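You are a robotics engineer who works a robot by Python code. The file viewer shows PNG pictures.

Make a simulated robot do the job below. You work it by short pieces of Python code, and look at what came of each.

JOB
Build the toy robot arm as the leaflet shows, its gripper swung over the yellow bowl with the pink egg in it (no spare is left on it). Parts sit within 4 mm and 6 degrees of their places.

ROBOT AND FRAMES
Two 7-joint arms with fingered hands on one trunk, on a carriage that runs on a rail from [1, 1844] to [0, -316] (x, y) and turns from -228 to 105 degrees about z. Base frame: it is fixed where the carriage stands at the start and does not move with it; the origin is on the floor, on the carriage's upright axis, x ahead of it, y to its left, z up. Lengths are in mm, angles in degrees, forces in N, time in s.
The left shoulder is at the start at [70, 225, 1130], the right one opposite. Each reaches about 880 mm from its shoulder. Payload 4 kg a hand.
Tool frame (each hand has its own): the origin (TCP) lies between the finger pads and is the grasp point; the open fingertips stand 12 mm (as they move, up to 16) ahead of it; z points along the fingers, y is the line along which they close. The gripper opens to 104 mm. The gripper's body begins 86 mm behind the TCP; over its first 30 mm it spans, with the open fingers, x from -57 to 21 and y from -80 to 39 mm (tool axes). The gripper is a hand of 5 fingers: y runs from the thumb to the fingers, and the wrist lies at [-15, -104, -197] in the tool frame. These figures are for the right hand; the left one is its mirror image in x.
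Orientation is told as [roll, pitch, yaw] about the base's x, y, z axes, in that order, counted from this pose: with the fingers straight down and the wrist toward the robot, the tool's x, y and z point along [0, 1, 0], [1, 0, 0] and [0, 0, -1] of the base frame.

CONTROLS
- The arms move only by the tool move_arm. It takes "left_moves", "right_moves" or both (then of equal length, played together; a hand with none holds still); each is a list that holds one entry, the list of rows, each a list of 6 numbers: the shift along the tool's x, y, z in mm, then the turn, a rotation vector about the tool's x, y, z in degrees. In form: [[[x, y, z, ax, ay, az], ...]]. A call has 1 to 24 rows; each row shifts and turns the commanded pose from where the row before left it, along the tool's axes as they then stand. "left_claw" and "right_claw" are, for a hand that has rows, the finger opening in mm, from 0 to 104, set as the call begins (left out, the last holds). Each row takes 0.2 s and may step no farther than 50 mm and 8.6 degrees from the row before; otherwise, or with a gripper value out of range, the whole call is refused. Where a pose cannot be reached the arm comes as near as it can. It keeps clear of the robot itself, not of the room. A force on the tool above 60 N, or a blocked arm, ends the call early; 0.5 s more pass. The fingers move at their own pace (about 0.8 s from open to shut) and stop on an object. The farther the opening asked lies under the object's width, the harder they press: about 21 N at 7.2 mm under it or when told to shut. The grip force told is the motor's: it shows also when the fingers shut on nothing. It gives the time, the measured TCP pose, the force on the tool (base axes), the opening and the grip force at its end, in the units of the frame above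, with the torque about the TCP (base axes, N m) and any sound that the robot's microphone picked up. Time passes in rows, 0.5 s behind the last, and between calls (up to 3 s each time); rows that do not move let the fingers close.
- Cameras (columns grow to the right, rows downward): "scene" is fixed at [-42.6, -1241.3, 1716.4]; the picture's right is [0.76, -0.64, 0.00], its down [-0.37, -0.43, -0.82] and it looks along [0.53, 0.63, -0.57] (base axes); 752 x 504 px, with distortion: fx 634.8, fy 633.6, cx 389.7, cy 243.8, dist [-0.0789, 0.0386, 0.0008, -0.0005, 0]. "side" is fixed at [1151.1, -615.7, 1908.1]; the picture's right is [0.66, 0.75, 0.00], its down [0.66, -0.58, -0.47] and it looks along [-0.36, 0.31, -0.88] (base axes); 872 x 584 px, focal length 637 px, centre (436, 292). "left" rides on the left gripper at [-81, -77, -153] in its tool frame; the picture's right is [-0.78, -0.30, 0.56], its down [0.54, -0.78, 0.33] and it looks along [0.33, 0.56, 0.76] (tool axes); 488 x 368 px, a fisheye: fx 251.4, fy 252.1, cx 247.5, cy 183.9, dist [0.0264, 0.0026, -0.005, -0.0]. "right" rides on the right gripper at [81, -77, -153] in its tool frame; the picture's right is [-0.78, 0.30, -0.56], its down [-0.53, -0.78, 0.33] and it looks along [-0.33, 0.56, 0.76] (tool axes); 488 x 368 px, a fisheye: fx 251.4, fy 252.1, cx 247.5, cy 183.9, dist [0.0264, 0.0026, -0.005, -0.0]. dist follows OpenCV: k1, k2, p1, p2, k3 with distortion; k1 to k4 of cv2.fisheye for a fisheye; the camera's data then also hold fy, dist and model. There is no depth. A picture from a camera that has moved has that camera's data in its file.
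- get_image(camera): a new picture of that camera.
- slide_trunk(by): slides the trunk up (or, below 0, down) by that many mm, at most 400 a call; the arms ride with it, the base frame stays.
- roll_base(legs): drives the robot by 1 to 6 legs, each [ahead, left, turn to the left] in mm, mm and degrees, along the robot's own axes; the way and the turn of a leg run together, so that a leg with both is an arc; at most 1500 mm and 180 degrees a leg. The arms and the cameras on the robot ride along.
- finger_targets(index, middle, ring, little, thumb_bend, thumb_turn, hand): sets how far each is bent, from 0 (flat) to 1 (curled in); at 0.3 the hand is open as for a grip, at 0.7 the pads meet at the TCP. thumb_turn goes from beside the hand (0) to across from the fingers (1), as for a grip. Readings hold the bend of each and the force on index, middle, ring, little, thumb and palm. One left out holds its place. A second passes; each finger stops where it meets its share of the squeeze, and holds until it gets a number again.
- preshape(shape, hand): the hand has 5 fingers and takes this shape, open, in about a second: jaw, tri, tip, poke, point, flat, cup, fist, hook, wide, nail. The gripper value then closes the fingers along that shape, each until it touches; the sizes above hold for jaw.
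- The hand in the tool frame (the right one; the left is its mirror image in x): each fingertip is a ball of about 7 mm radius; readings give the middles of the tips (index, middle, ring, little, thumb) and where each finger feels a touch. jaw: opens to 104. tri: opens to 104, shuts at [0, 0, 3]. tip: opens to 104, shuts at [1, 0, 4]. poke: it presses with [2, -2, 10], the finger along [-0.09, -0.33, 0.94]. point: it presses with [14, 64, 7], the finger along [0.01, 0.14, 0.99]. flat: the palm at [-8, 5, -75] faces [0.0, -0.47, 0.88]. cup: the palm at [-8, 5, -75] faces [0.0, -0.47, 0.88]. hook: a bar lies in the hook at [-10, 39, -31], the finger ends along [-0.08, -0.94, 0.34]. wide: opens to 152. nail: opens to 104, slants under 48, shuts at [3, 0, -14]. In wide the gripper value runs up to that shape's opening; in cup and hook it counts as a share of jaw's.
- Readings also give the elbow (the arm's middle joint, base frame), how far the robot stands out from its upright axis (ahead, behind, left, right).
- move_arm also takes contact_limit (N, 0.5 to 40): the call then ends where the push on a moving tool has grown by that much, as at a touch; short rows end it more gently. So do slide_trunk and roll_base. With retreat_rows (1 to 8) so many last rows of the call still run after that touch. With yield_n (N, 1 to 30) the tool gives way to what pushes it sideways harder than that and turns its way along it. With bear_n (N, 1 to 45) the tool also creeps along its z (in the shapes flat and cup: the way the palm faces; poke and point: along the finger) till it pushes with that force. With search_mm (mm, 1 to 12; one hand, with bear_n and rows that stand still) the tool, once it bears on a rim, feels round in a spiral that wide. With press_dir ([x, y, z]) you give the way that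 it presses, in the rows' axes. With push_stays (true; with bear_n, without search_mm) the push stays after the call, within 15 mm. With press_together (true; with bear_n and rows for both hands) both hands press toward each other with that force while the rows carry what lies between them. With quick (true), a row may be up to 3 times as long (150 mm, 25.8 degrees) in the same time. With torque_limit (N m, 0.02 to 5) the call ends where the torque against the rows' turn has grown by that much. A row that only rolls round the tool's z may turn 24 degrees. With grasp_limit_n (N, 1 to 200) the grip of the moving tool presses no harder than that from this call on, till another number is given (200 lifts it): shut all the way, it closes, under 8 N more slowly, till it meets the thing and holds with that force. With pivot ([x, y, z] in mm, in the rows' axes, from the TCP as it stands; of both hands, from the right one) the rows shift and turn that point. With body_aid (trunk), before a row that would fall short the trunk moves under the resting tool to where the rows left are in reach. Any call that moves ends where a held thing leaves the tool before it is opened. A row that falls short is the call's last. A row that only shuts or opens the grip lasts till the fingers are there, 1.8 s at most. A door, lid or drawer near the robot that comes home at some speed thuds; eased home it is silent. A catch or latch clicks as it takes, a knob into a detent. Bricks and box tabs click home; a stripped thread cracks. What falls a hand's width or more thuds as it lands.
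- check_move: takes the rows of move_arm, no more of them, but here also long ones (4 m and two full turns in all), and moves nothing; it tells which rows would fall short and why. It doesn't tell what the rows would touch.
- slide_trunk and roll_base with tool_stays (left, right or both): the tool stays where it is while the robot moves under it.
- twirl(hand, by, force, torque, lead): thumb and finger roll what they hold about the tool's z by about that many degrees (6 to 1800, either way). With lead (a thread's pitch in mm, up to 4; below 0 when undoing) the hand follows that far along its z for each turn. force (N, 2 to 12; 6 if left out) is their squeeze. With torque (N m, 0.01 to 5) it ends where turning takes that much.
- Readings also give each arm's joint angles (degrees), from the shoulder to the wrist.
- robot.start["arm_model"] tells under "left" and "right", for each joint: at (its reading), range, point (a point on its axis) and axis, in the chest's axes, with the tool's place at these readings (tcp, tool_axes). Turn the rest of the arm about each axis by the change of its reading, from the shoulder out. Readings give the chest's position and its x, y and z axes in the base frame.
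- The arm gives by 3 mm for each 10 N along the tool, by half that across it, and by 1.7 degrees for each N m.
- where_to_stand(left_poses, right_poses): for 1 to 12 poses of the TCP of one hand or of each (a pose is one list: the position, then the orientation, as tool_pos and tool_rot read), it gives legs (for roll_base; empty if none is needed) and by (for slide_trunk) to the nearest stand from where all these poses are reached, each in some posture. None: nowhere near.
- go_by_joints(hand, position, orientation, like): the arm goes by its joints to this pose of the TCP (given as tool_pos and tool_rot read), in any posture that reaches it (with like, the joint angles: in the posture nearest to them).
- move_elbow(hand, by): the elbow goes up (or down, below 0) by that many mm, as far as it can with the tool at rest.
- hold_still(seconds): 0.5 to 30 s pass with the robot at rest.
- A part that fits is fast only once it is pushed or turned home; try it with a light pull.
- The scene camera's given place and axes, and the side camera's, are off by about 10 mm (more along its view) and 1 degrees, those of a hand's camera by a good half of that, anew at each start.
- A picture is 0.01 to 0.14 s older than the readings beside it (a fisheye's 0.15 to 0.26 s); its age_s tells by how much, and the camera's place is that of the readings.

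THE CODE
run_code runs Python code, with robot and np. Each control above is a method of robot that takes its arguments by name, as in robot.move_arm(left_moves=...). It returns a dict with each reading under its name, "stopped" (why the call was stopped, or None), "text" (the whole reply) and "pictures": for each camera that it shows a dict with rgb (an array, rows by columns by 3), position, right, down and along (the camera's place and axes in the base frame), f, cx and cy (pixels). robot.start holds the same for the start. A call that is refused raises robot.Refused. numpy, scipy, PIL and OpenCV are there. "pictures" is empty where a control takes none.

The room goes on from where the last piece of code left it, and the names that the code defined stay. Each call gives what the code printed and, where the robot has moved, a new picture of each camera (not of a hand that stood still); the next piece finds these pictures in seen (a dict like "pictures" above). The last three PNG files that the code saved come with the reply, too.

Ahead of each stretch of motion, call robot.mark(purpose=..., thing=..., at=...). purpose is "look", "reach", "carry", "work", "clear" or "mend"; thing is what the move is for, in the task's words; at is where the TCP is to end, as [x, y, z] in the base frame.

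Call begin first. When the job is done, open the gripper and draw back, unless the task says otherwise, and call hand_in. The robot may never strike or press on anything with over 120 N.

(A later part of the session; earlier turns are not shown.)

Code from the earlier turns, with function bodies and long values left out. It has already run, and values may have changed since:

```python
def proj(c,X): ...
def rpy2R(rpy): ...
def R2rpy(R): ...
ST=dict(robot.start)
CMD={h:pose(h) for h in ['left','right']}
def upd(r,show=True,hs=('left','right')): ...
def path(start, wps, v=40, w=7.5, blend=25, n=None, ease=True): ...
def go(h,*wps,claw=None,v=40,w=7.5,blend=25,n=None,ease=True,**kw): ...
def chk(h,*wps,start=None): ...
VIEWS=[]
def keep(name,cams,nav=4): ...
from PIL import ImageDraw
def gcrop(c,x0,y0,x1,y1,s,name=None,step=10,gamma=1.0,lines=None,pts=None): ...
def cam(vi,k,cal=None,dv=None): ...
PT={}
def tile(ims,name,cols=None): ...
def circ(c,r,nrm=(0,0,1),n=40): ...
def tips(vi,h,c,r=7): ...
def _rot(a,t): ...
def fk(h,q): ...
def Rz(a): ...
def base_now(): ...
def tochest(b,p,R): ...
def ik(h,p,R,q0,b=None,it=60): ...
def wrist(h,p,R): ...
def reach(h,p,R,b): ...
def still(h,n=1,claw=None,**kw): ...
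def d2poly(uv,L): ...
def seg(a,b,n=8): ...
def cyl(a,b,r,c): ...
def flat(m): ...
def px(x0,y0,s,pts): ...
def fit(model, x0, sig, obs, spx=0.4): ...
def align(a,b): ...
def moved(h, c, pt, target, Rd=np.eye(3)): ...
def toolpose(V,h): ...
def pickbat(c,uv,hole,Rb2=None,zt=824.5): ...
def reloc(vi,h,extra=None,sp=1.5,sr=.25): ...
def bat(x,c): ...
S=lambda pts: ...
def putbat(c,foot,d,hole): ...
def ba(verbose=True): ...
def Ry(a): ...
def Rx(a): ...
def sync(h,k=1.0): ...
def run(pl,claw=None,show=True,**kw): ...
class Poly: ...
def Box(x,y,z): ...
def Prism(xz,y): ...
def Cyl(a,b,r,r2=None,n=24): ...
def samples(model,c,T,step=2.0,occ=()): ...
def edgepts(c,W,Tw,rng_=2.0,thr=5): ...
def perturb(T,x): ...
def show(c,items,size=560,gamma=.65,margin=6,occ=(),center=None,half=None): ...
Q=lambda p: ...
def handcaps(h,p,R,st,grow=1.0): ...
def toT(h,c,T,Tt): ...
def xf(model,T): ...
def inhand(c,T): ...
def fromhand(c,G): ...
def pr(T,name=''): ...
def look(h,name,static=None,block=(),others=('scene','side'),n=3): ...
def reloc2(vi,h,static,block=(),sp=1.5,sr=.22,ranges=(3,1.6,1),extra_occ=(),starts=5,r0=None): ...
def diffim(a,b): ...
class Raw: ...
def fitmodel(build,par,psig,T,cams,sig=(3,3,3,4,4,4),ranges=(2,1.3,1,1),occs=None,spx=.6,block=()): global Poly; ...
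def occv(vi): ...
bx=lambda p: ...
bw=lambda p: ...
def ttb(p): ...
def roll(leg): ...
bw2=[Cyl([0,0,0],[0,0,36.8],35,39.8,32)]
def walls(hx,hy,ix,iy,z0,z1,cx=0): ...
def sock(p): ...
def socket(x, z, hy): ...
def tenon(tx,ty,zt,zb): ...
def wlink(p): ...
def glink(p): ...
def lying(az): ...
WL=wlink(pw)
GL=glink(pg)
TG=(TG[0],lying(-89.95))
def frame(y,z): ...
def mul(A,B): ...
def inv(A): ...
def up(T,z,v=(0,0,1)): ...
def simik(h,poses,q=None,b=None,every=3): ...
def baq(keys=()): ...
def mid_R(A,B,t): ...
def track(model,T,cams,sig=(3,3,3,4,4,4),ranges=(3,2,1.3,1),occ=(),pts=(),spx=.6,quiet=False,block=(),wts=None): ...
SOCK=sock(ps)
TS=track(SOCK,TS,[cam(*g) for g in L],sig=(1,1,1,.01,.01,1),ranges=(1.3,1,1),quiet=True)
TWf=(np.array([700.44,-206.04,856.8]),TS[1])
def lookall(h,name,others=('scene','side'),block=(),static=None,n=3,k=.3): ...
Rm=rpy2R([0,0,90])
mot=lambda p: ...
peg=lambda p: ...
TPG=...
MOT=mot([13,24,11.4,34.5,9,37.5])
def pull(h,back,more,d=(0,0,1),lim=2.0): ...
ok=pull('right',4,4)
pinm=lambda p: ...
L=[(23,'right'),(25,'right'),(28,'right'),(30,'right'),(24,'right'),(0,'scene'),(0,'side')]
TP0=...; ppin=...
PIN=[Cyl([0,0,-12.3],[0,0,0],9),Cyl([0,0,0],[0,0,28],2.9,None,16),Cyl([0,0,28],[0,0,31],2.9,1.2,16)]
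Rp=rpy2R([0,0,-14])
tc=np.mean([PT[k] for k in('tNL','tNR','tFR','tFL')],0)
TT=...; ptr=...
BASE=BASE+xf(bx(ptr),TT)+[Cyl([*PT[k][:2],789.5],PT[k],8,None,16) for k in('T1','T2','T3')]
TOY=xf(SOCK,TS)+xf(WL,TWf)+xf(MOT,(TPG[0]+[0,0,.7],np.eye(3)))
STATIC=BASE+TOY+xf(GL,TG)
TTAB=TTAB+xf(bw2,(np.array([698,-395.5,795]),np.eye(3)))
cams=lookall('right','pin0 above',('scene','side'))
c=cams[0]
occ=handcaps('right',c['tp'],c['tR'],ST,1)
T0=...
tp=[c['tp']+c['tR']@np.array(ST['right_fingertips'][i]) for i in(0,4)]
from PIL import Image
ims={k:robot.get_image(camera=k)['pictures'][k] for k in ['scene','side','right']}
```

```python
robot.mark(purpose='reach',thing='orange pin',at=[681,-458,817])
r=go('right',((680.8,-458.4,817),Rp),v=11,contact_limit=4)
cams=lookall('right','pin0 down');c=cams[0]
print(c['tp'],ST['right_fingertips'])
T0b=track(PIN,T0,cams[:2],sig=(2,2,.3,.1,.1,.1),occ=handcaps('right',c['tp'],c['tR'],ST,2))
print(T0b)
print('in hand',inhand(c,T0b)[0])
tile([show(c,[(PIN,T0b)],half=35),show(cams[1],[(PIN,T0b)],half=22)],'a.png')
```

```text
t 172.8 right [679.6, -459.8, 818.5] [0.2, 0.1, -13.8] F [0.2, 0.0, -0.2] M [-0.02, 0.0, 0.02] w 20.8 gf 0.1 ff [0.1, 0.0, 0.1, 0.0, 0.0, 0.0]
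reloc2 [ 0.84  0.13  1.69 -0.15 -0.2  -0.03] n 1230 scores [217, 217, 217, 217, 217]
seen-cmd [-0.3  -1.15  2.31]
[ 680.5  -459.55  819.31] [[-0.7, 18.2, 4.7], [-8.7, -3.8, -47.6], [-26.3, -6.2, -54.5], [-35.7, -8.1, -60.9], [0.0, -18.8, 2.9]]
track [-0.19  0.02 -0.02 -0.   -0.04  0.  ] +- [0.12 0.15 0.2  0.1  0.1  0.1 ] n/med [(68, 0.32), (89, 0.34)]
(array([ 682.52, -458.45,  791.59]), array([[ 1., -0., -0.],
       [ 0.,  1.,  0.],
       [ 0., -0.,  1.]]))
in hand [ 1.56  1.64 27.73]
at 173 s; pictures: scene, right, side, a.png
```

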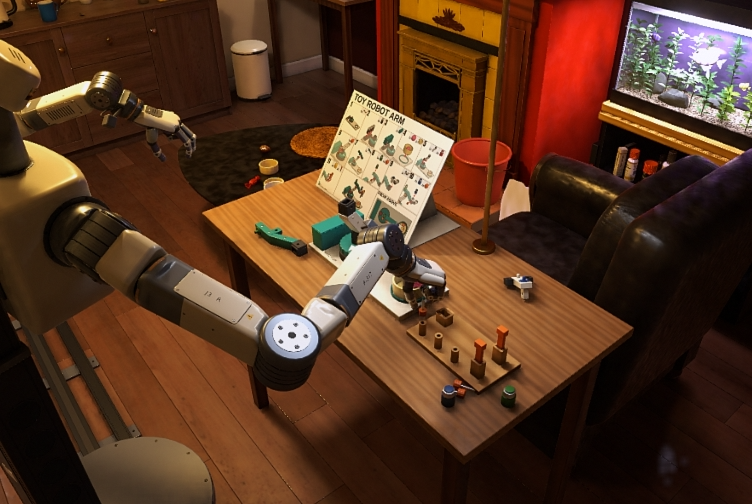

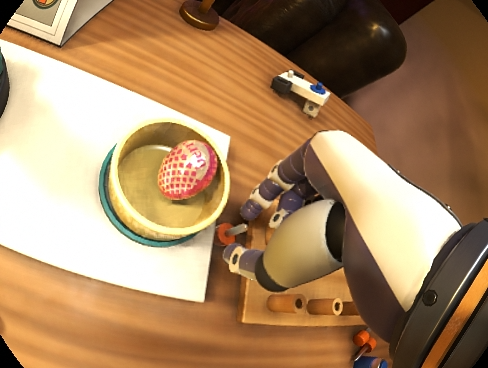

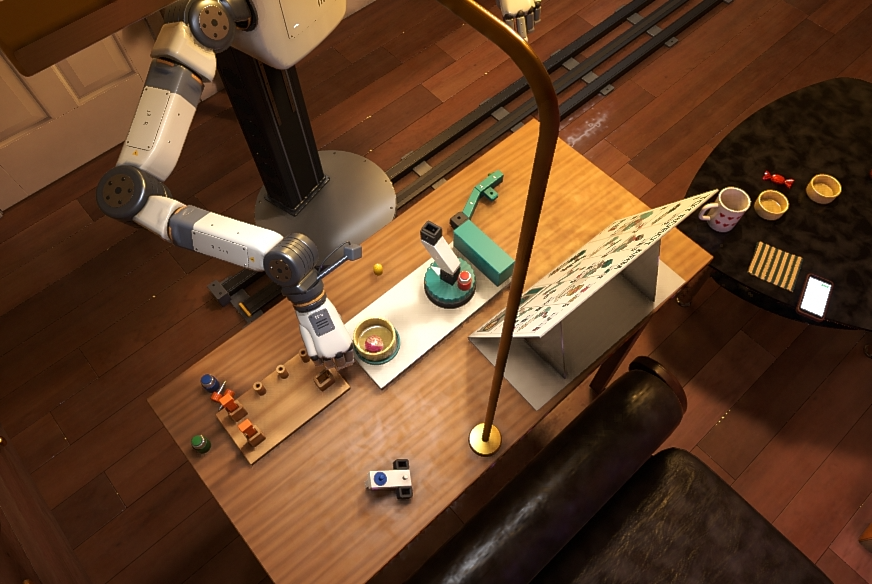

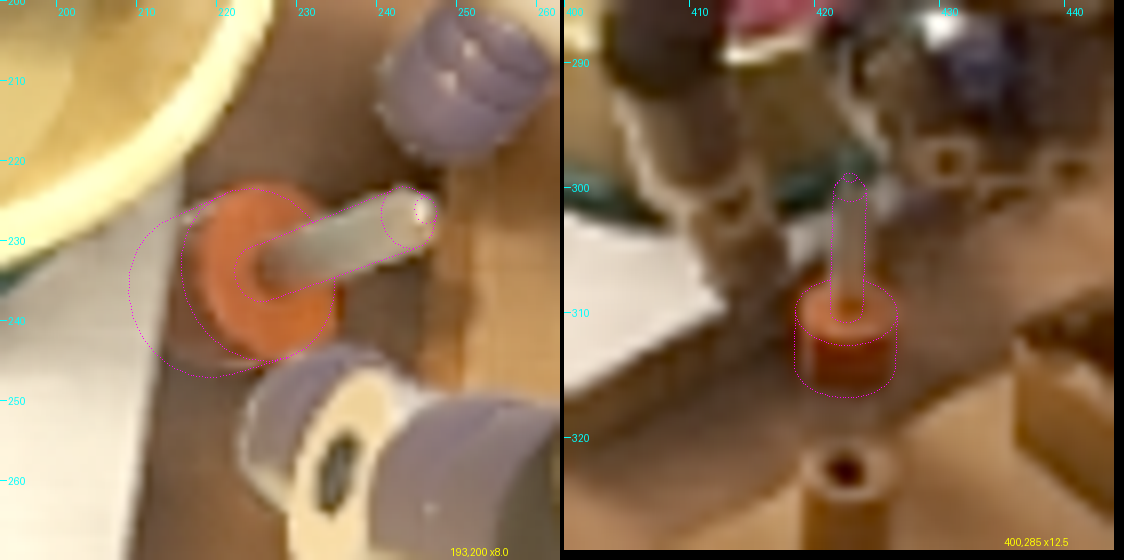

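```python
p=CMD['right'][0]+np.array([1.4,0.2,-1.2])
r=run({'right':[(p,Rp)]*4},{'right':0},grasp_limit_n=8)
print(ST['right_fingertips'],ST['right_touch'] if 'right_touch' in r else None)
print(r['text'][:1500])
```

```text
t 174.1 right [681.5, -458.0, 817.0] [0.2, 0.1, -13.8] F [0.7, 0.2, -0.7] M [0.02, -0.04, 0.01] w 2.8 gf 8.0 ff [6.0, 0.0, 0.1, 0.1, 6.2, 0.1]
[[1.7, 7.5, 3.9], [-9.2, -4.4, -50.5], [-25.6, -6.7, -57.1], [-36.8, -8.3, -63.8], [0.2, -9.6, 2.3]] [[0.0, 3.2, 3.7], None, None, None, [-0.5, -3.1, 3.7]]
time: 174.1
left_tool_pos: [437.7, 208.7, 993.4]
left_tool_rot: [7.4, -6.9, -31.1]
left_ft_force: [0.5, 0.0, 0.0]
left_mean force: [-0.09, 0.0, -0.1]
left_moment: [0.0, -0.04, 0.01]
left_grip_width: 50.3
left_gripper_force: 0.0
left_shape: tri
left_bend: [0.51, 0.51, 0.95, 0.96, 0.51, 1.0]
left_finger forces: [0.1, 0.0, 0.0, 0.0, 0.0, 0.0]
left_fingertips: [[-8.1, 31.8, 4.1], [7.5, 31.7, 3.9], [25.3, -6.4, -55.2], [35.6, -8.6, -60.9], [-0.1, -32.8, 2.6]]
left_joint angles: [68.0, 63.8, -54.5, 124.8, 74.9, -66.5, 11.4]
left_elbow: [88.3, 462.2, 1074.0]
right_tool_pos: [681.5, -458.0, 817.0]
right_tool_rot: [0.2, 0.1, -13.8]
right_ft_force: [0.7, 0.2, -0.7]
right_mean force: [0.01, 0.23, -0.14]
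right_moment: [0.02, -0.04, 0.01]
right_grip_width: 2.8
right_gripper_force: 8.0
right_shape: tip
right_bend: [0.69, 0.95, 0.96, 0.98, 0.68, 1.0]
right_finger forces: [6.0, 0.0, 0.1, 0.1, 6.2, 0.1]
right_fingertips: [[1.7, 7.5, 3.9], [-9.2, -4.4, -50.5], [-25.6, -6.7, -57.1], [-36.8, -8.3, -63.8], [0.2, -9.6, 2.3]]
right_touch: [[0.0, 3.2, 3.7], -, -, -, [-0.5, -3.1, 3.7]]
right_joint angles: [28.4, 66.1, -28.6, 91.6, 43.6, -65.2, 46.2]
right_elbow: [285.1, -580.7, 1006.0]
right joints allow a turn about the tool's z of: [140.0, -120.0]
trunk travel left (down, up): [-622.0, 318.0]
robot x, y, heading: [0.8, -101.3, 14.5]
stands out: [666.0, 231.0, 2129.0, 602.0]
chest position: [0.1, -101.7, 1127.4]
chest axes: [[0.9681, 0.2507, 0.0], [-0.2507, 0.9681, 0.0001], [0.0001, -0.0001, 1.0]]
at 174 s; pictures: scene, right, side
```

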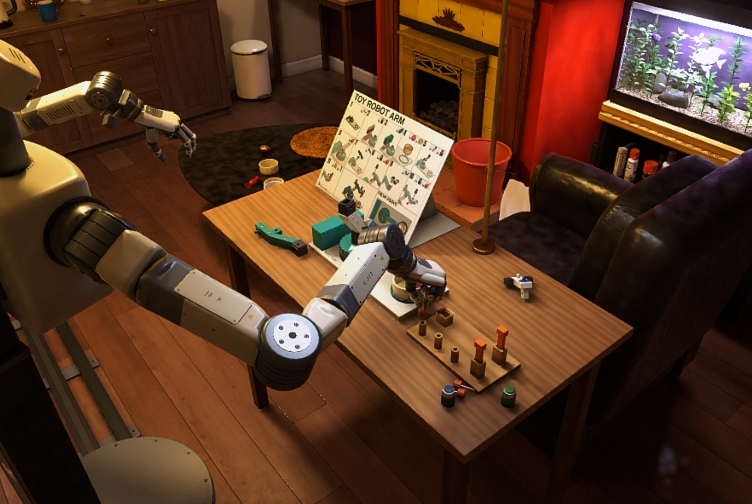

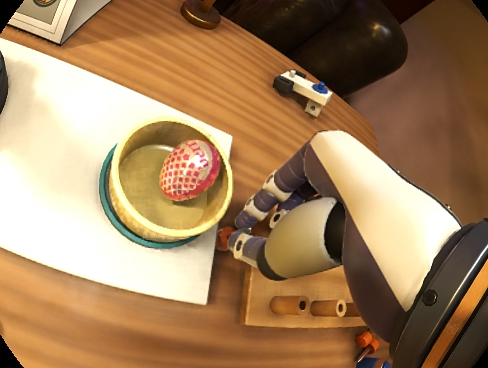

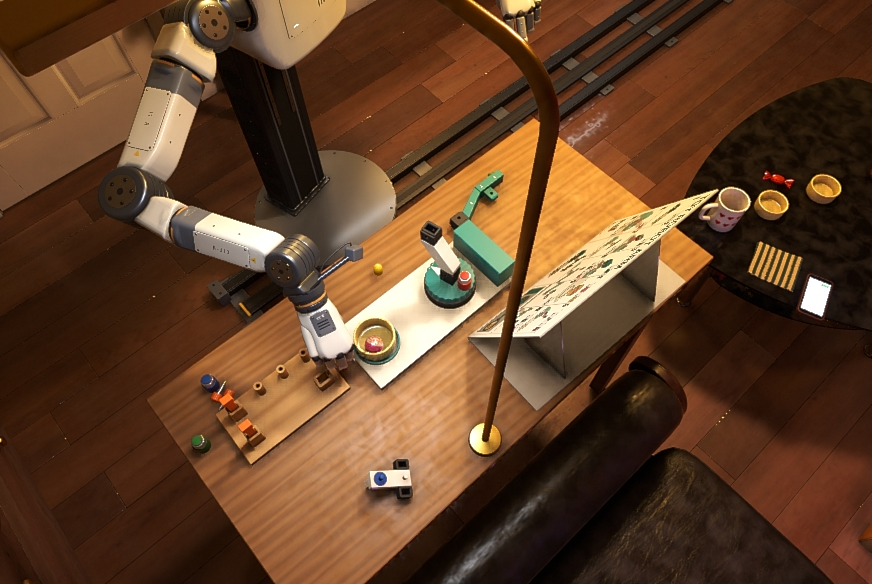

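```python
from scipy.spatial import ConvexHull,cKDTree
def surf(model,step=1.5):
    out=[]
    for B in model:
        H=ConvexHull(B.V)
        for s in H.simplices:
            a,b,c_=B.V[s];n=int(max(np.linalg.norm(b-a),np.linalg.norm(c_-a),np.linalg.norm(c_-b))/step)+1
            n=min(n,120)
            u,v=np.meshgrid(np.arange(n+1)/n,np.arange(n+1)/n);m=u+v<=1+1e-9
            out.append(a+u[m][:,None]*(b-a)+v[m][:,None]*(c_-a))
    return np.concatenate(out)
CAPN=[f+s for f in('idx','mid','ring','lit') for s in('P','M','D')]+['th0','th1','th2','thD','palm1','palm2','palm3','wrist']
def clear(h,p,R,tips,trees,k=3):
    caps=handcaps(h,p,R,{h+'_fingertips':tips},0)
    cp=p+R@np.array([81*(1 if h=='right' else -1),-77,-153.]);caps=caps+[(cp,cp,22)]
    res={}
    for nm,tr in trees.items():
        L=[]
        for (a,b,r),cn in zip(caps,CAPN+['cam']):
            X=a+np.linspace(0,1,25)[:,None]*(b-a);L.append((round(float(tr.query(X)[0].min()-r),1),cn))
        res[nm]=sorted(L)[:k]
    return res
def capdist(A,B):
    best=[]
    for (a,b,r),n1 in zip(A,CAPN+['cam']):
        X=a+np.linspace(0,1,15)[:,None]*(b-a)
        for (c_,d,s),n2 in zip(B,CAPN+['cam']):
            Y=c_+np.linspace(0,1,15)[:,None]*(d-c_)
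            best.append((round(float(np.linalg.norm(X[:,None]-Y[None],axis=2).min()-r-s),1),n1,n2))
    return sorted(best)[:4]
def allcaps(h,p,R,tips):
    cp=p+R@np.array([81*(1 if h=='right' else -1),-77,-153.])
    return handcaps(h,p,R,{h+'_fingertips':tips},0)+[(cp,cp,22)]
print(TS,TWf,TPG)
print([ (B.V.min(0).round(1),B.V.max(0).round(1)) for B in SOCK])
print([ (B.V.min(0).round(1),B.V.max(0).round(1)) for B in MOT])
print(len(BASE),len(TOY),len(STATIC))
trees={'toy':cKDTree(surf(TOY)),'base':cKDTree(surf(BASE,2.5)),'tt':cKDTree(surf([Cyl((700.44,-206.04,795),(700.44,-206.04,832),48)]))}
def tiptips(h,w):
    t=np.array([[1,w/2+7,4],[-9,-4,-49],[-26,-6.5,-56],[-36,-8,-63],[0,-w/2-7,2.5]],float)
    if h=='left': t[:,0]*=-1
    return t
Rl=TWf[1];dpin=Rl[:,1].copy();hole=TWf[0]-13.5*dpin;print(hole,dpin)
def pinR(g,d=None):
    d=dpin if d is None else d
    y=np.cross([0,0,1],d);y/=np.linalg.norm(y)
    z=np.cos(np.radians(g))*d+np.sin(np.radians(g))*np.array([0,0,-1.])
    return frame(y,z)
for g in(35,45,55,65):
    R=pinR(g);p=hole-dpin*8-R@np.array([-0.5,0,3.5])
    print(g,R2rpy(R).round(1),clear('left',p,R,tiptips('left',18),trees),reach('left',p,R,base_now()))
```

```text
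(array([ 700.44, -206.04,   -0.05]), array([[-0.97,  0.26,  0.  ],
       [-0.26, -0.97,  0.  ],
       [ 0.  ,  0.  ,  1.  ]])) (array([ 700.44, -206.04,  856.8 ]), array([[-0.97,  0.26,  0.  ],
       [-0.26, -0.97,  0.  ],
       [ 0.  ,  0.  ,  1.  ]])) (array([ 732.88, -198.44,  831.27]), array([[ 1., -0., -0.],
       [ 0.,  1.,  0.],
       [ 0., -0.,  1.]]))
[(array([-14.8, -13.5, 832.1]), array([ 14.8,  13.5, 865.8])), (array([-14.8,   6.3, 865.8]), array([ 14.8,  10.3, 868.6])), (array([-14.8, -10.3, 865.8]), array([ 14.8,  -6.3, 868.6])), (array([-14.8,  -6.3, 865.8]), array([-10.8,   6.3, 868.6])), (array([ 10.8,  -6.3, 865.8]), array([ 14.8,   6.3, 868.6])), (array([ -2.8, -13.7, 854. ]), array([  2.8,  13.7, 859.6]))]
[(array([-13., -13.,   0.]), array([13., 13., 24.])), (array([-11.4, -11.4,  24. ]), array([11.4, 11.4, 34.5])), (array([-9. , -9. , 34.5]), array([ 9. ,  9. , 37.5]))]
6 19 38
[ 696.98 -192.99  856.8 ] [ 0.26 -0.97  0.  ]
35 [-55.    0.   14.9] {'toy': [(-0.1, 'idxD'), (1.1, 'thD'), (11.3, 'idxM')], 'base': [(-9.0, 'litP'), (-8.1, 'litM'), (-3.9, 'ringP')], 'tt': [(17.0, 'thD'), (17.4, 'idxD'), (22.5, 'ringP')]} 591.8053202852142
45 [-45.    0.   14.9] {'toy': [(-0.2, 'idxD'), (1.1, 'thD'), (9.6, 'idxM')], 'base': [(-2.8, 'litP'), (-1.8, 'litM'), (4.0, 'ringP')], 'tt': [(17.2, 'thD'), (17.3, 'idxD'), (26.8, 'idxM')]} 595.4229315293677
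55 [-35.    0.   14.9] {'toy': [(-0.2, 'idxD'), (1.0, 'thD'), (7.8, 'idxM')], 'base': [(7.2, 'litP'), (8.2, 'litM'), (11.6, 'ringP')], 'tt': [(17.2, 'idxD'), (17.3, 'thD'), (27.8, 'idxM')]} 604.5358210686991
65 [-25.    0.   14.9] {'toy': [(-0.1, 'idxD'), (0.9, 'thD'), (5.9, 'idxM')], 'base': [(17.0, 'litP'), (18.0, 'litM'), (19.1, 'ringP')], 'tt': [(17.1, 'idxD'), (17.5, 'thD'), (28.5, 'idxM')]} 618.6326832369892
at 174 s; pictures: none, as the robot has not moved
```

```python
G=58
RL=pinR(G)
yv=np.cross([0,0,1],dpin)
RR=frame(yv,-dpin)
print(R2rpy(RL),R2rpy(RR))
HO=np.array([545,-95,1005.])   # head's shaft-side face at hand-over
pR=HO-RR@np.array([0,0,26.3])
pL=HO-dpin*8-RL@np.array([-0.5,0,3.5])
p0=CMD['right'][0]
wps=[(p0+[0,0,75],Rp),((600,-330,1000),mid_R(Rp,RR,.45)),(pR,RR)]
PR=path(CMD['right'],wps,v=40,blend=30)
print(len(PR));print(simik('right',PR))
pre=pL-RL@np.array([0,0,40.])
PL=path(CMD['left'],[(pre,RL)],n=len(PR));print(simik('left',PL+[(pL,RL)]))
print(capdist(allcaps('left',pL,RL,tiptips('left',36)),allcaps('right',pR,RR,tiptips('right',3))))
for T in PR[::2]: print(T[0].round(),clear('right',*T,tiptips('right',3),trees,1))
```

```text
[-32.     0.    14.86] [90.    0.   14.86]
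16
[ 682. -458.  839.] [ 31.  67. -28.  93.  45. -68.  46.] e 0 elbow [ 286. -580. 1015.] wrist [ 577. -447. 1036.]
[ 659. -422.  921.] [ 33.  73. -23.  99.  62. -71.  46.] e 0 elbow [ 275. -597. 1049.] wrist [ 555. -456. 1116.]
[ 617. -357.  977.] [ 21.  82. -12. 106.  87. -58.  48.] e 0 elbow [ 244. -618. 1087.] wrist [ 520. -467. 1146.]
[ 588. -278. 1001.] [ 10.  82.  -5. 111. 104. -43.  46.] e 0 elbow [ 236. -620. 1081.] wrist [ 504. -449. 1119.]
[ 568. -191. 1003.] [ 11.  63.  -7. 113. 106. -38.  44.] e 0 elbow [ 249. -581.  977.] wrist [ 502. -399. 1051.]
[ 552. -120. 1005.] [ 12.  44.  -9. 112. 107. -37.  37.] e 0 elbow [ 250. -509.  888.] wrist [ 501. -338.  990.]
[ 11.77  43.59  -8.72 111.9  107.4  -36.58  36.76]
[441. 197. 995.] [ 69.  62. -55. 125.  74. -68.  16.] e 0 elbow [ 101.  458. 1075.] wrist [ 326.  255. 1178.]
[ 461.  142. 1005.] [ 72.  52. -58. 124.  68. -72.  34.] e 0 elbow [ 153.  438. 1070.] wrist [ 345.  208. 1184.]
[ 481.   88. 1015.] [ 76.  44. -61. 121.  63. -75.  52.] e 0 elbow [ 200.  412. 1072.] wrist [ 363.  161. 1190.]
[ 501.   33. 1024.] [ 79.  35. -65. 118.  59. -77.  69.] e 0 elbow [ 243.  379. 1079.] wrist [ 379.  113. 1194.]
[ 521.  -21. 1034.] [ 82.  26. -68. 113.  55. -78.  85.] e 0 elbow [ 279.  341. 1089.] wrist [ 394.   63. 1198.]
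[ 537.  -65. 1042.] [ 84.  19. -70. 109.  53. -79.  97.] e 0 elbow [ 303.  308. 1099.] wrist [ 406.   22. 1201.]
[ 542.  -85. 1008.] [ 81.  17. -74. 107.  48. -77.  99.] e 0 elbow [ 309.  293. 1082.] wrist [ 411.    1. 1167.]
[ 81.07  16.76 -73.5  107.43  48.03 -76.59  99.33]
[(18.9, 'idxD', 'idxD'), (20.7, 'thD', 'thD'), (25.5, 'idxD', 'idxM'), (30.2, 'idxD', 'thD')]
[ 682. -458.  839.] {'toy': [(110.6, 'cam')], 'base': [(33.8, 'idxD')], 'tt': [(180.0, 'cam')]}
[ 673. -444.  902.] {'toy': [(141.2, 'cam')], 'base': [(95.6, 'idxD')], 'tt': [(194.8, 'thD')]}
[ 645. -401.  940.] {'toy': [(157.9, 'thD')], 'base': [(133.2, 'idxD')], 'tt': [(175.9, 'idxD')]}
[ 617. -357.  977.] {'toy': [(116.7, 'idxD')], 'base': [(171.0, 'idxD')], 'tt': [(177.0, 'idxD')]}
[ 595. -307. 1001.] {'toy': [(83.5, 'idxD')], 'base': [(191.6, 'litP')], 'tt': [(181.0, 'idxD')]}
[ 581. -249. 1002.] {'toy': [(54.1, 'idxM')], 'base': [(181.3, 'litP')], 'tt': [(166.6, 'litP')]}
[ 568. -191. 1003.] {'toy': [(44.5, 'palm3')], 'base': [(154.0, 'litP')], 'tt': [(146.9, 'litP')]}
[ 554. -132. 1005.] {'toy': [(32.3, 'palm3')], 'base': [(122.1, 'litP')], 'tt': [(130.1, 'palm3')]}
at 174 s; pictures: none, as the robot has not moved
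```

```python
print([j['range'] for j in robot.start['arm_model']['right']['joints']] if 'joints' in robot.start['arm_model']['right'] else robot.start['arm_model']['right'].keys())
HO=np.array([535,-97,1005.])
pR=HO-RR@np.array([0,0,26.3]);pL=HO-dpin*8-RL@np.array([-0.5,0,3.5])
wps=[(p0+[0,0,70],Rp),((600,-300,965),mid_R(Rp,RR,.5)),(pR,RR)]
PR=path(CMD['right'],wps,v=40,blend=30)
print(len(PR));simik('right',PR,every=2)
for T in PR[::2]: print(T[0].round(),clear('right',*T,tiptips('right',3),trees,1))
pre=pL-RL@np.array([0,0,35.])
chk('right',*wps);chk('left',(pre,RL),(pL,RL))
```

```text
dict_keys(['at', 'range', 'point', 'axis', 'slides', 'tcp', 'tool_axes'])
16
[ 682. -458.  839.] [ 31.  67. -28.  93.  45. -68.  46.] e 0 elbow [ 286. -580. 1015.] wrist [ 577. -447. 1036.]
[ 673. -440.  895.] [ 34.  70. -26.  97.  54. -72.  45.] e 0 elbow [ 284. -588. 1036.] wrist [ 568. -450. 1092.]
[ 648. -392.  919.] [ 28.  74. -20. 102.  68. -65.  48.] e 0 elbow [ 266. -601. 1050.] wrist [ 545. -455. 1108.]
[ 623. -344.  943.] [ 20.  78. -14. 106.  82. -56.  49.] e 0 elbow [ 250. -612. 1063.] wrist [ 526. -456. 1111.]
[ 599. -295.  965.] [ 11.  79.  -7. 109.  94. -47.  48.] e 0 elbow [ 239. -616. 1064.] wrist [ 510. -449. 1101.]
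[ 581. -241.  978.] [  8.  71.  -5. 112. 100. -42.  46.] e 0 elbow [ 240. -604. 1019.] wrist [ 503. -428. 1073.]
[ 563. -187.  990.] [  9.  60.  -5. 114. 103. -39.  44.] e 0 elbow [ 242. -574.  959.] wrist [ 497. -396. 1037.]
[ 545. -133. 1003.] [  9.  46.  -6. 114. 106. -37.  39.] e 0 elbow [ 242. -523.  896.] wrist [ 492. -351.  998.]
[ 542. -122. 1005.] [  9.  43.  -6. 114. 106. -38.  38.] e 0 elbow [ 241. -508.  883.] wrist [ 491. -340.  990.]
[ 682. -458.  839.] {'toy': [(110.5, 'cam')], 'base': [(33.6, 'idxD')], 'tt': [(179.8, 'cam')]}
[ 673. -440.  895.] {'toy': [(136.2, 'cam')], 'base': [(87.9, 'idxD')], 'tt': [(188.6, 'thD')]}
[ 648. -392.  919.] {'toy': [(149.7, 'thD')], 'base': [(112.3, 'idxD')], 'tt': [(157.1, 'idxD')]}
[ 623. -344.  943.] {'toy': [(102.6, 'idxD')], 'base': [(136.9, 'idxD')], 'tt': [(142.1, 'idxD')]}
[ 599. -295.  965.] {'toy': [(62.4, 'idxM')], 'base': [(155.9, 'litP')], 'tt': [(144.7, 'idxD')]}
[ 581. -241.  978.] {'toy': [(39.9, 'idxM')], 'base': [(157.8, 'litP')], 'tt': [(143.8, 'litP')]}
[ 563. -187.  990.] {'toy': [(43.4, 'midP')], 'base': [(143.7, 'litP')], 'tt': [(137.1, 'litP')]}
[ 545. -133. 1003.] {'toy': [(41.2, 'palm3')], 'base': [(124.0, 'palm3')], 'tt': [(131.9, 'palm3')]}
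at 174 s; pictures: scene, side
```

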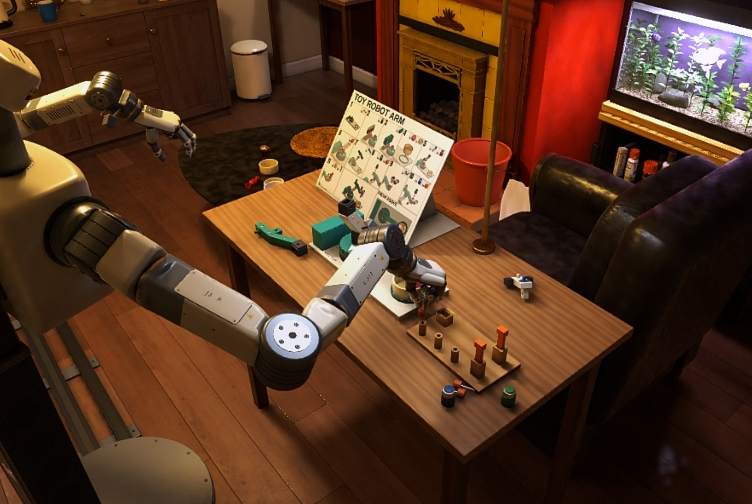

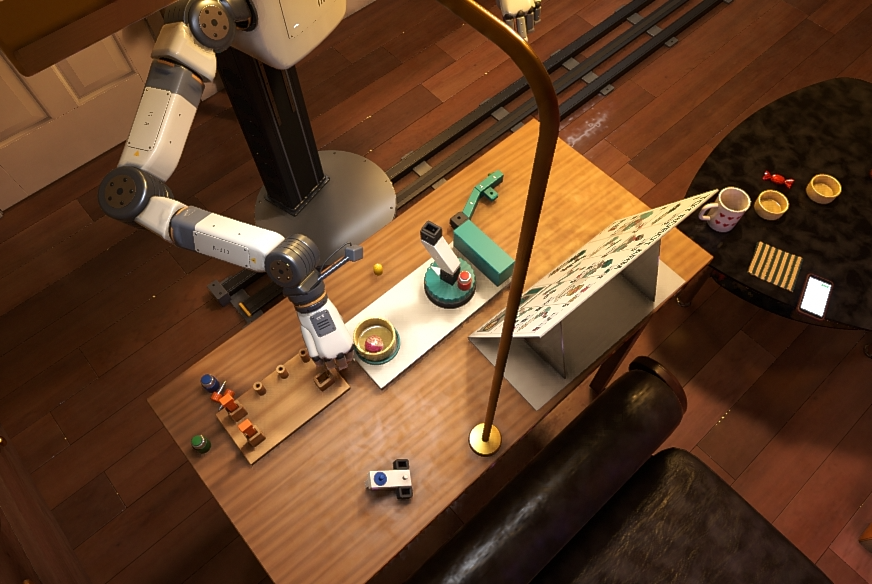

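```python
a=chk('right',*wps);b=chk('left',(pre,RL),(pL,RL));print(a,b)
print(robot.start['arm_model']['right']['range'])
```

```text
every row is in reach
right fingertips at the last pose, as now bent (base frame): [[547.0, -117.0, 1009.0], [551.0, -172.0, 998.0], [549.0, -180.0, 982.0], [550.0, -187.0, 971.0], [532.0, -122.0, 1007.0]] every row is in reach
left fingertips at the last pose, as now bent (base frame): [[566.0, -86.0, 1008.0], [562.0, -73.0, 1000.0], [513.0, -39.0, 1041.0], [508.0, -27.0, 1040.0], [501.0, -96.0, 1005.0]]
[[-66.0, 170.0], [-23.0, 147.0], [-147.0, 147.0], [2.0, 144.0], [-164.0, 164.0], [-115.0, 115.0], [-172.0, 172.0]]
at 174 s; pictures: scene, side
```

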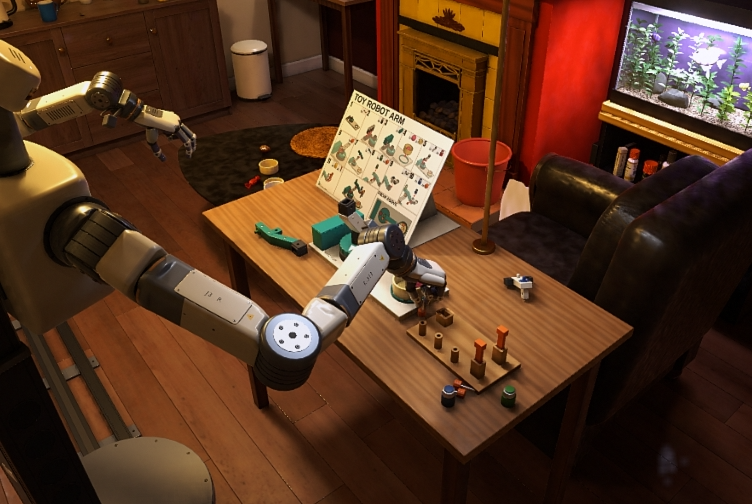

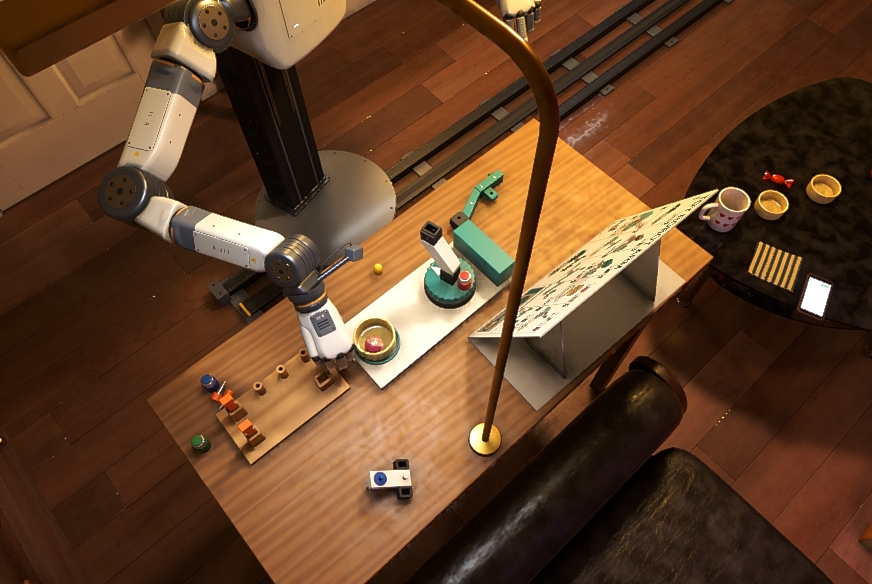

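```python
robot.mark(purpose='carry',thing='orange pin (hand-over to the left hand)',at=[float(x) for x in pR.round()])
upd(robot.preshape(shape='tip',hand='left'),False)
pre=pL-RL@np.array([0,0,22.])
PR=path(CMD['right'],wps,v=40,blend=30)
PL=path(CMD['left'],[(pL-RL@np.array([0,0,50.]),RL)],n=len(PR));PL+=path(PL[-1],[(pre,RL)],v=11)
r=run({'right':PR,'left':PL},{'left':40})
print(ST['right_fingertips'],ST['right_finger forces'],ST['right_joint angles'])
```

```text
t 179.9 right [541.2, -123.6, 1007.5] [89.9, 0.1, 14.8] F [0.1, -0.2, 0.2] M [-0.01, 0.0, -0.01] w 1.8 gf 8.0 ff [7.4, 0.0, 0.1, 0.0, 7.1, 0.0]
t 179.9 left [530.6, -74.8, 1025.2] [-32.2, 0.1, 14.8] F [1.0, 0.7, 0.2] M [-0.02, -0.01, -0.01] w 38.7 gf 0.0 ff [0.0, 0.0, 0.0, 0.0, 0.0, 0.0]
[[1.7, 7.5, 3.9], [-8.8, -3.8, -59.7], [-25.3, -4.1, -65.1], [-37.0, -5.0, -70.6], [0.1, -7.4, 2.7]] [7.4, 0.0, 0.1, 0.0, 7.1, 0.0] [9.6, 44.3, -7.2, 114.5, 106.2, -36.2, 38.6]
at 180 s; pictures: scene, right, left, side
```

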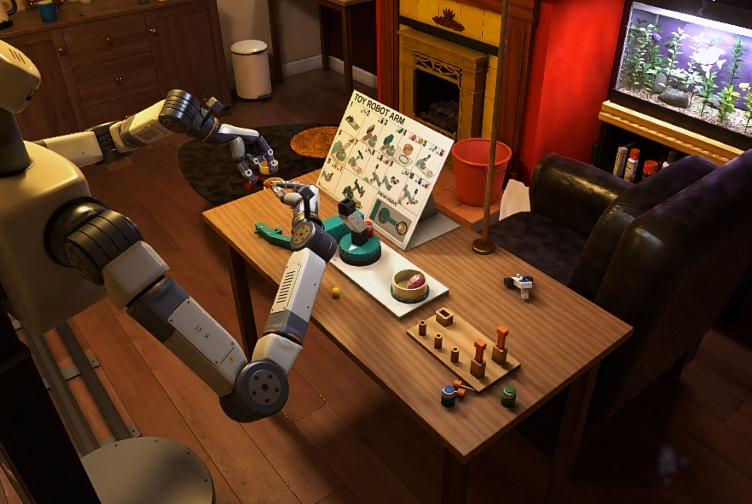

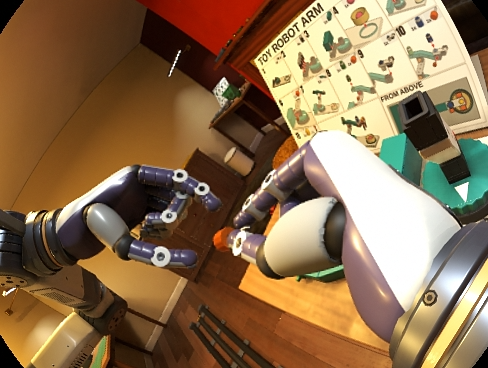

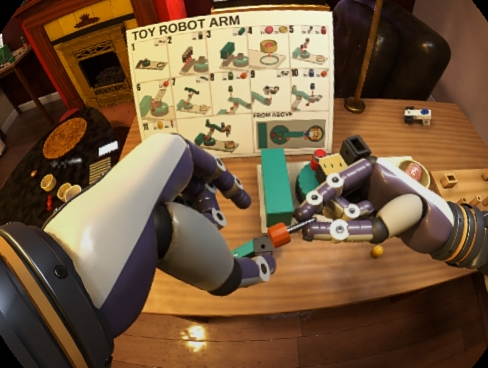

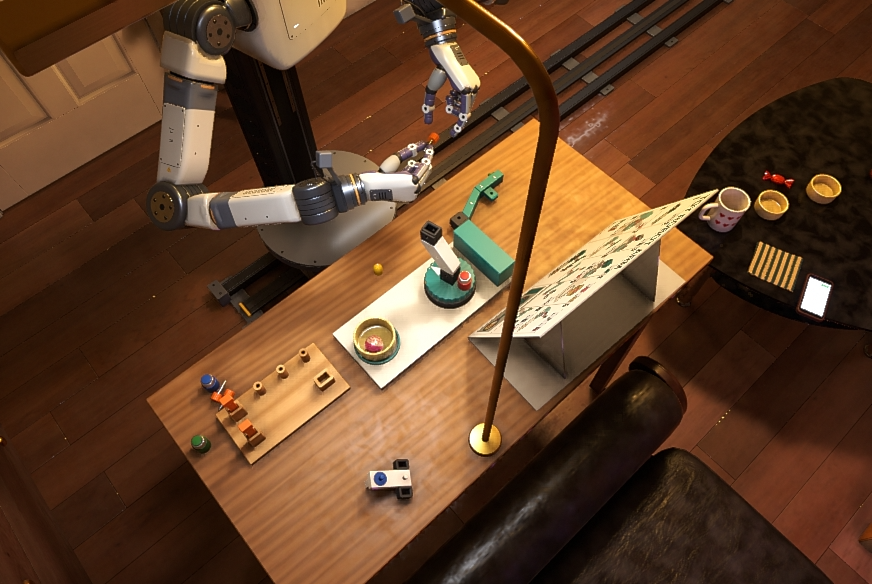

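```python
cams=lookall('left','handover0',others=('right','side','scene'))
cL,cR=cams[0],cams[1]
print(cR['tp']-CMD['right'][0])
Rpin=frame(yv,dpin)
Tp=(cR['tp']+cR['tR']@np.array([1,0,26.3]),Rpin)
occ=handcaps('right',cR['tp'],cR['tR'],ST,1)+handcaps('left',cL['tp'],cL['tR'],ST,1)
Tp=track(PIN,Tp,cams[:3],sig=(2,2,2,5,5,.01),occ=occ)
pr(Tp);print(Tp[1][:,2],inhand(cR,Tp),inhand(cL,Tp))
tile([show(cL,[(PIN,Tp)],half=35),show(cR,[(PIN,Tp)],half=35),show(cams[2],[(PIN,Tp)],half=25)],'a.png')
```

```text
reloc2 [ 0.96  0.08  0.51  0.16  0.31 -0.08] n 352 scores [178, 178, 178, 178, 178]
reloc2 [ 4.26  1.85 -0.82 -0.54  0.3  -0.03] n 544 scores [140, 140, 129, 128, 128]
seen-cmd [2.24 1.64 0.11]
[3.37 0.02 1.34]
track [ 0.62  0.23 -3.17 -5.2   0.98  0.  ] +- [0.13 0.17 0.17 1.2  4.37 0.01] n/med [(28, 0.42), (42, 0.28), (41, 0.46)]
 [ 539.05  -96.72 1003.88] [ -25.54   84.71 -100.68]
[ 0.26 -0.96  0.08] (array([-2.16,  0.69, 26.4 ]), array([[-1.  , -0.03,  0.07],
       [-0.03,  1.  ,  0.  ],
       [-0.07,  0.  , -1.  ]])) (array([-8.2 ,  1.58, 31.7 ]), array([[ 0.46,  0.02, -0.89],
       [-0.03,  1.  ,  0.  ],
       [ 0.89,  0.03,  0.46]]))
at 180 s; pictures: a.png
```

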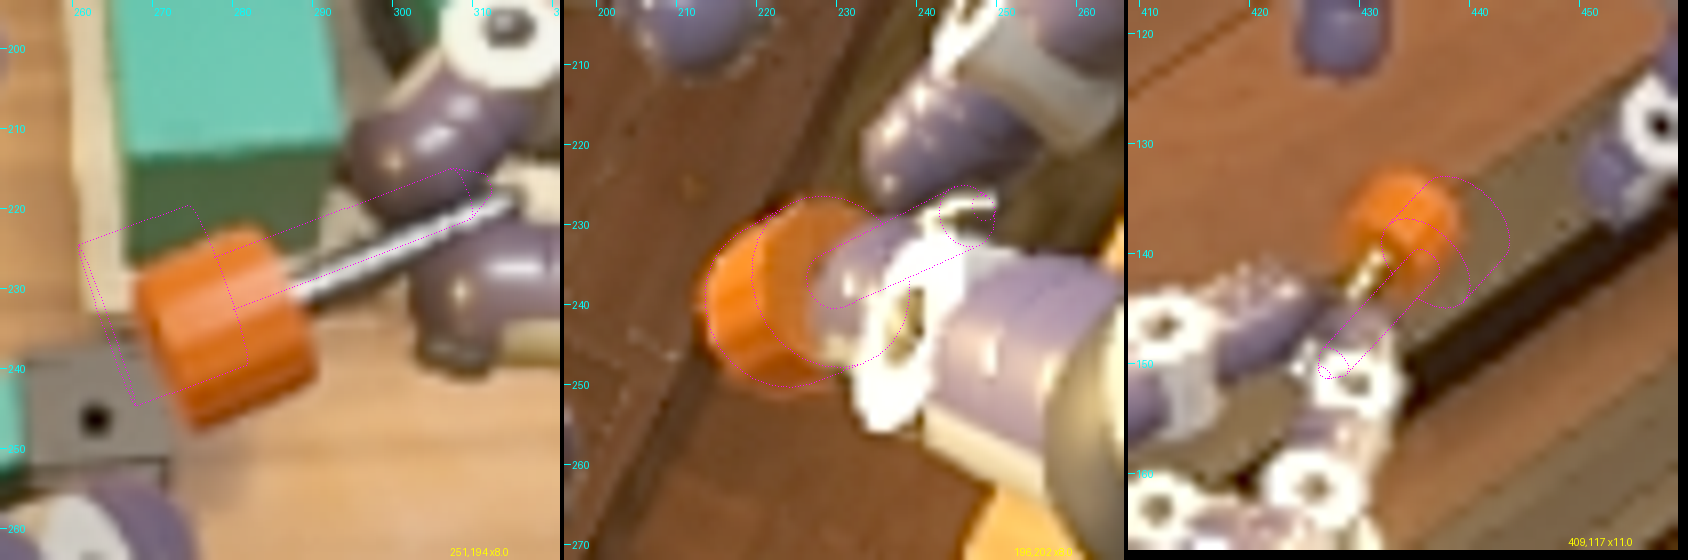

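```python
print([(B.V.min(0).round(1),B.V.max(0).round(1)) for B in PIN])
cS=cams[2]
Tp=(np.array([535,-101,1006.]),Rpin)
pts=[(cL,(0,0,-12.3),(271.4,238.8)),(cL,(0,0,0),(286.4,232.1)),(cL,(0,0,31),(315,219.4)),(cS,(0,0,-6),(434.2,137.7))]
Tp=track(PIN,Tp,[cL,cS],sig=(3,3,3,6,6,.01),occ=occ,pts=pts,ranges=(2,1.3,1,1))
pr(Tp);print(Tp[1][:,2],inhand(cL,Tp))
cR0=cam(len(VIEWS)-1,'right',None,{})
print(cR0['tp'],inhand(cR0,Tp))
tile([show(cL,[(PIN,Tp)],half=35),show(cR0,[(PIN,Tp)],half=35),show(cams[2],[(PIN,Tp)],half=25)],'a.png')
```

```text
[(array([ -9. ,  -9. , -12.3]), array([9., 9., 0.])), (array([-2.9, -2.9,  0. ]), array([ 2.9,  2.9, 28. ])), (array([-2.9, -2.9, 28. ]), array([ 2.9,  2.9, 31. ]))]
track [ 0.39 -0.72 -1.36 -9.96 17.53  0.  ] +- [0.12 0.1  0.25 1.26 4.8  0.01] n/med [(59, 0.39), (71, 0.37)]
 [ 535.39 -101.72 1004.64] [ -75.25   69.83 -150.39]
[ 0.27 -0.96  0.09] (array([-11.91,  -3.24,  33.14]), array([[ 0.42,  0.16, -0.89],
       [-0.33,  0.94,  0.02],
       [ 0.85,  0.29,  0.45]]))
[ 540.85 -124.26 1007.16] (array([-2.44,  0.47, 23.19]), array([[-0.94, -0.33,  0.08],
       [-0.33,  0.94,  0.02],
       [-0.09, -0.01, -1.  ]]))
at 180 s; pictures: a.png
```

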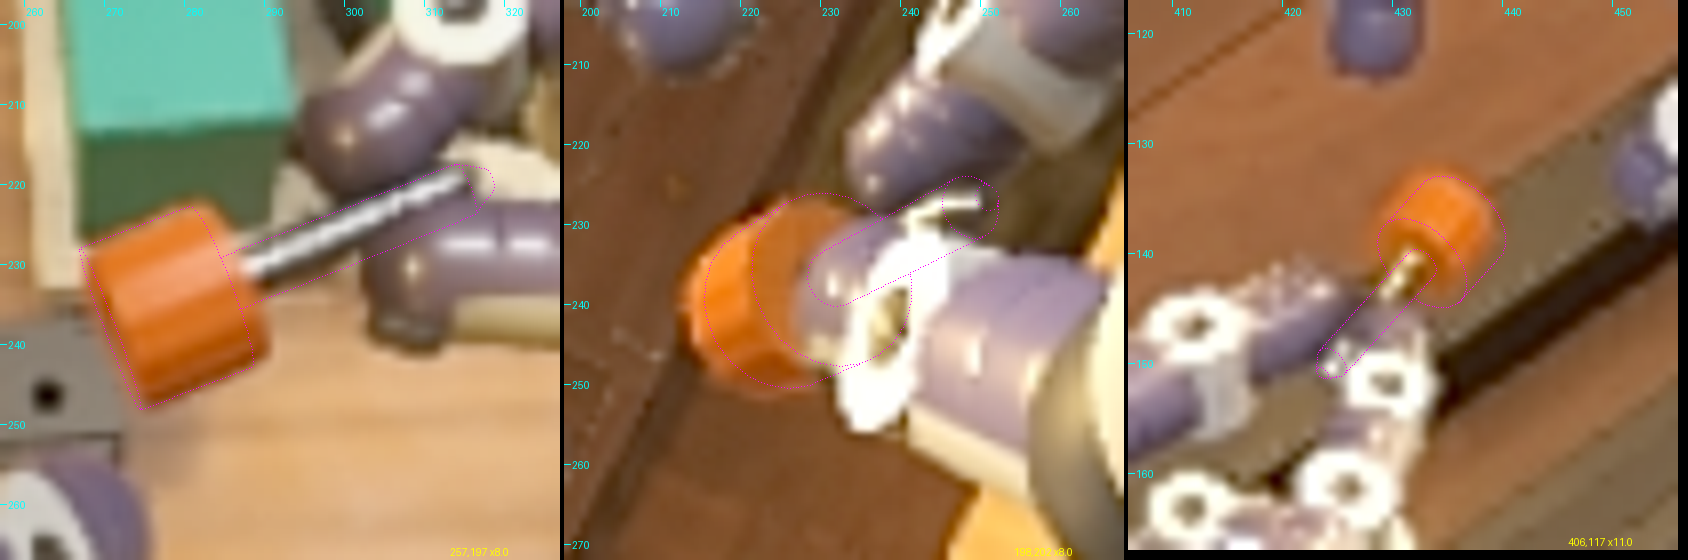

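```python
gp=np.array([533.3,-94.5,1005.3])
tgt=gp-RL@np.array([-0.5,0,3.5])
p=CMD['left'][0]+(tgt-cL['tp'])+0.4*(cL['tp']-CMD['left'][0])
print(p,pL)
robot.mark(purpose='reach',thing='head of the orange pin',at=[float(x) for x in p.round()])
r=go('left',(p,RL),v=11,contact_limit=4)
V=keep('handover1',['left','right','side']);vi=len(VIEWS)-1
cL=cam(vi,'left');cR=cam(vi,'right');cS=cam(vi,'side')
print(cL['tp'],cR['tp'],ST['left_fingertips'])
def tipball(h,c_):
    t=np.array(ST[h+'_fingertips'],float)[[0,4]];return t@c_['tR'].T+c_['tp']
def showpts(c_,center,half,balls=(),items=(),size=560):
    im=show(c_,list(items),size=size,center=center,half=half)
    ce=proj(c_,center)[0];hf=int(np.ceil(half));x0,y0=int(ce[0]-hf),int(ce[1]-hf);s=max(round(size/(2*hf)*2)/2,1);d=ImageDraw.Draw(im)
    for b in balls:
        n=b-c_['position'];n=n/np.linalg.norm(n)
        for u,v in (proj(c_,circ(b,7,n,60))-[x0,y0])*s: d.point((u,v),fill=(0,255,0))
    return im
bl=np.r_[tipball('left',cL),tipball('right',cR)]
tile([showpts(k,Tp[0],hf,bl,[(PIN,Tp)]) for k,hf in((cL,45),(cR,45),(cS,25))],'a.png')
```

```text
[ 531.37  -93.28 1007.94] [ 532.36  -87.07 1007.7 ]
t 181.3 left [531.5, -92.0, 1008.2] [-32.2, 0.1, 14.9] F [-0.7, 1.1, -0.2] M [0.02, -0.01, 0.01] w 38.7 gf 0.1 ff [0.0, 0.1, 0.0, 0.0, 0.1, 0.1]
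[ 531.43  -92.45 1007.76] [ 540.85 -124.35 1007.16] [[-0.1, 26.8, 4.3], [9.5, -4.6, -47.1], [25.3, -6.4, -55.2], [37.4, -8.8, -62.1], [0.4, -27.4, 2.8]]
at 181 s; pictures: scene, left, side, a.png
```

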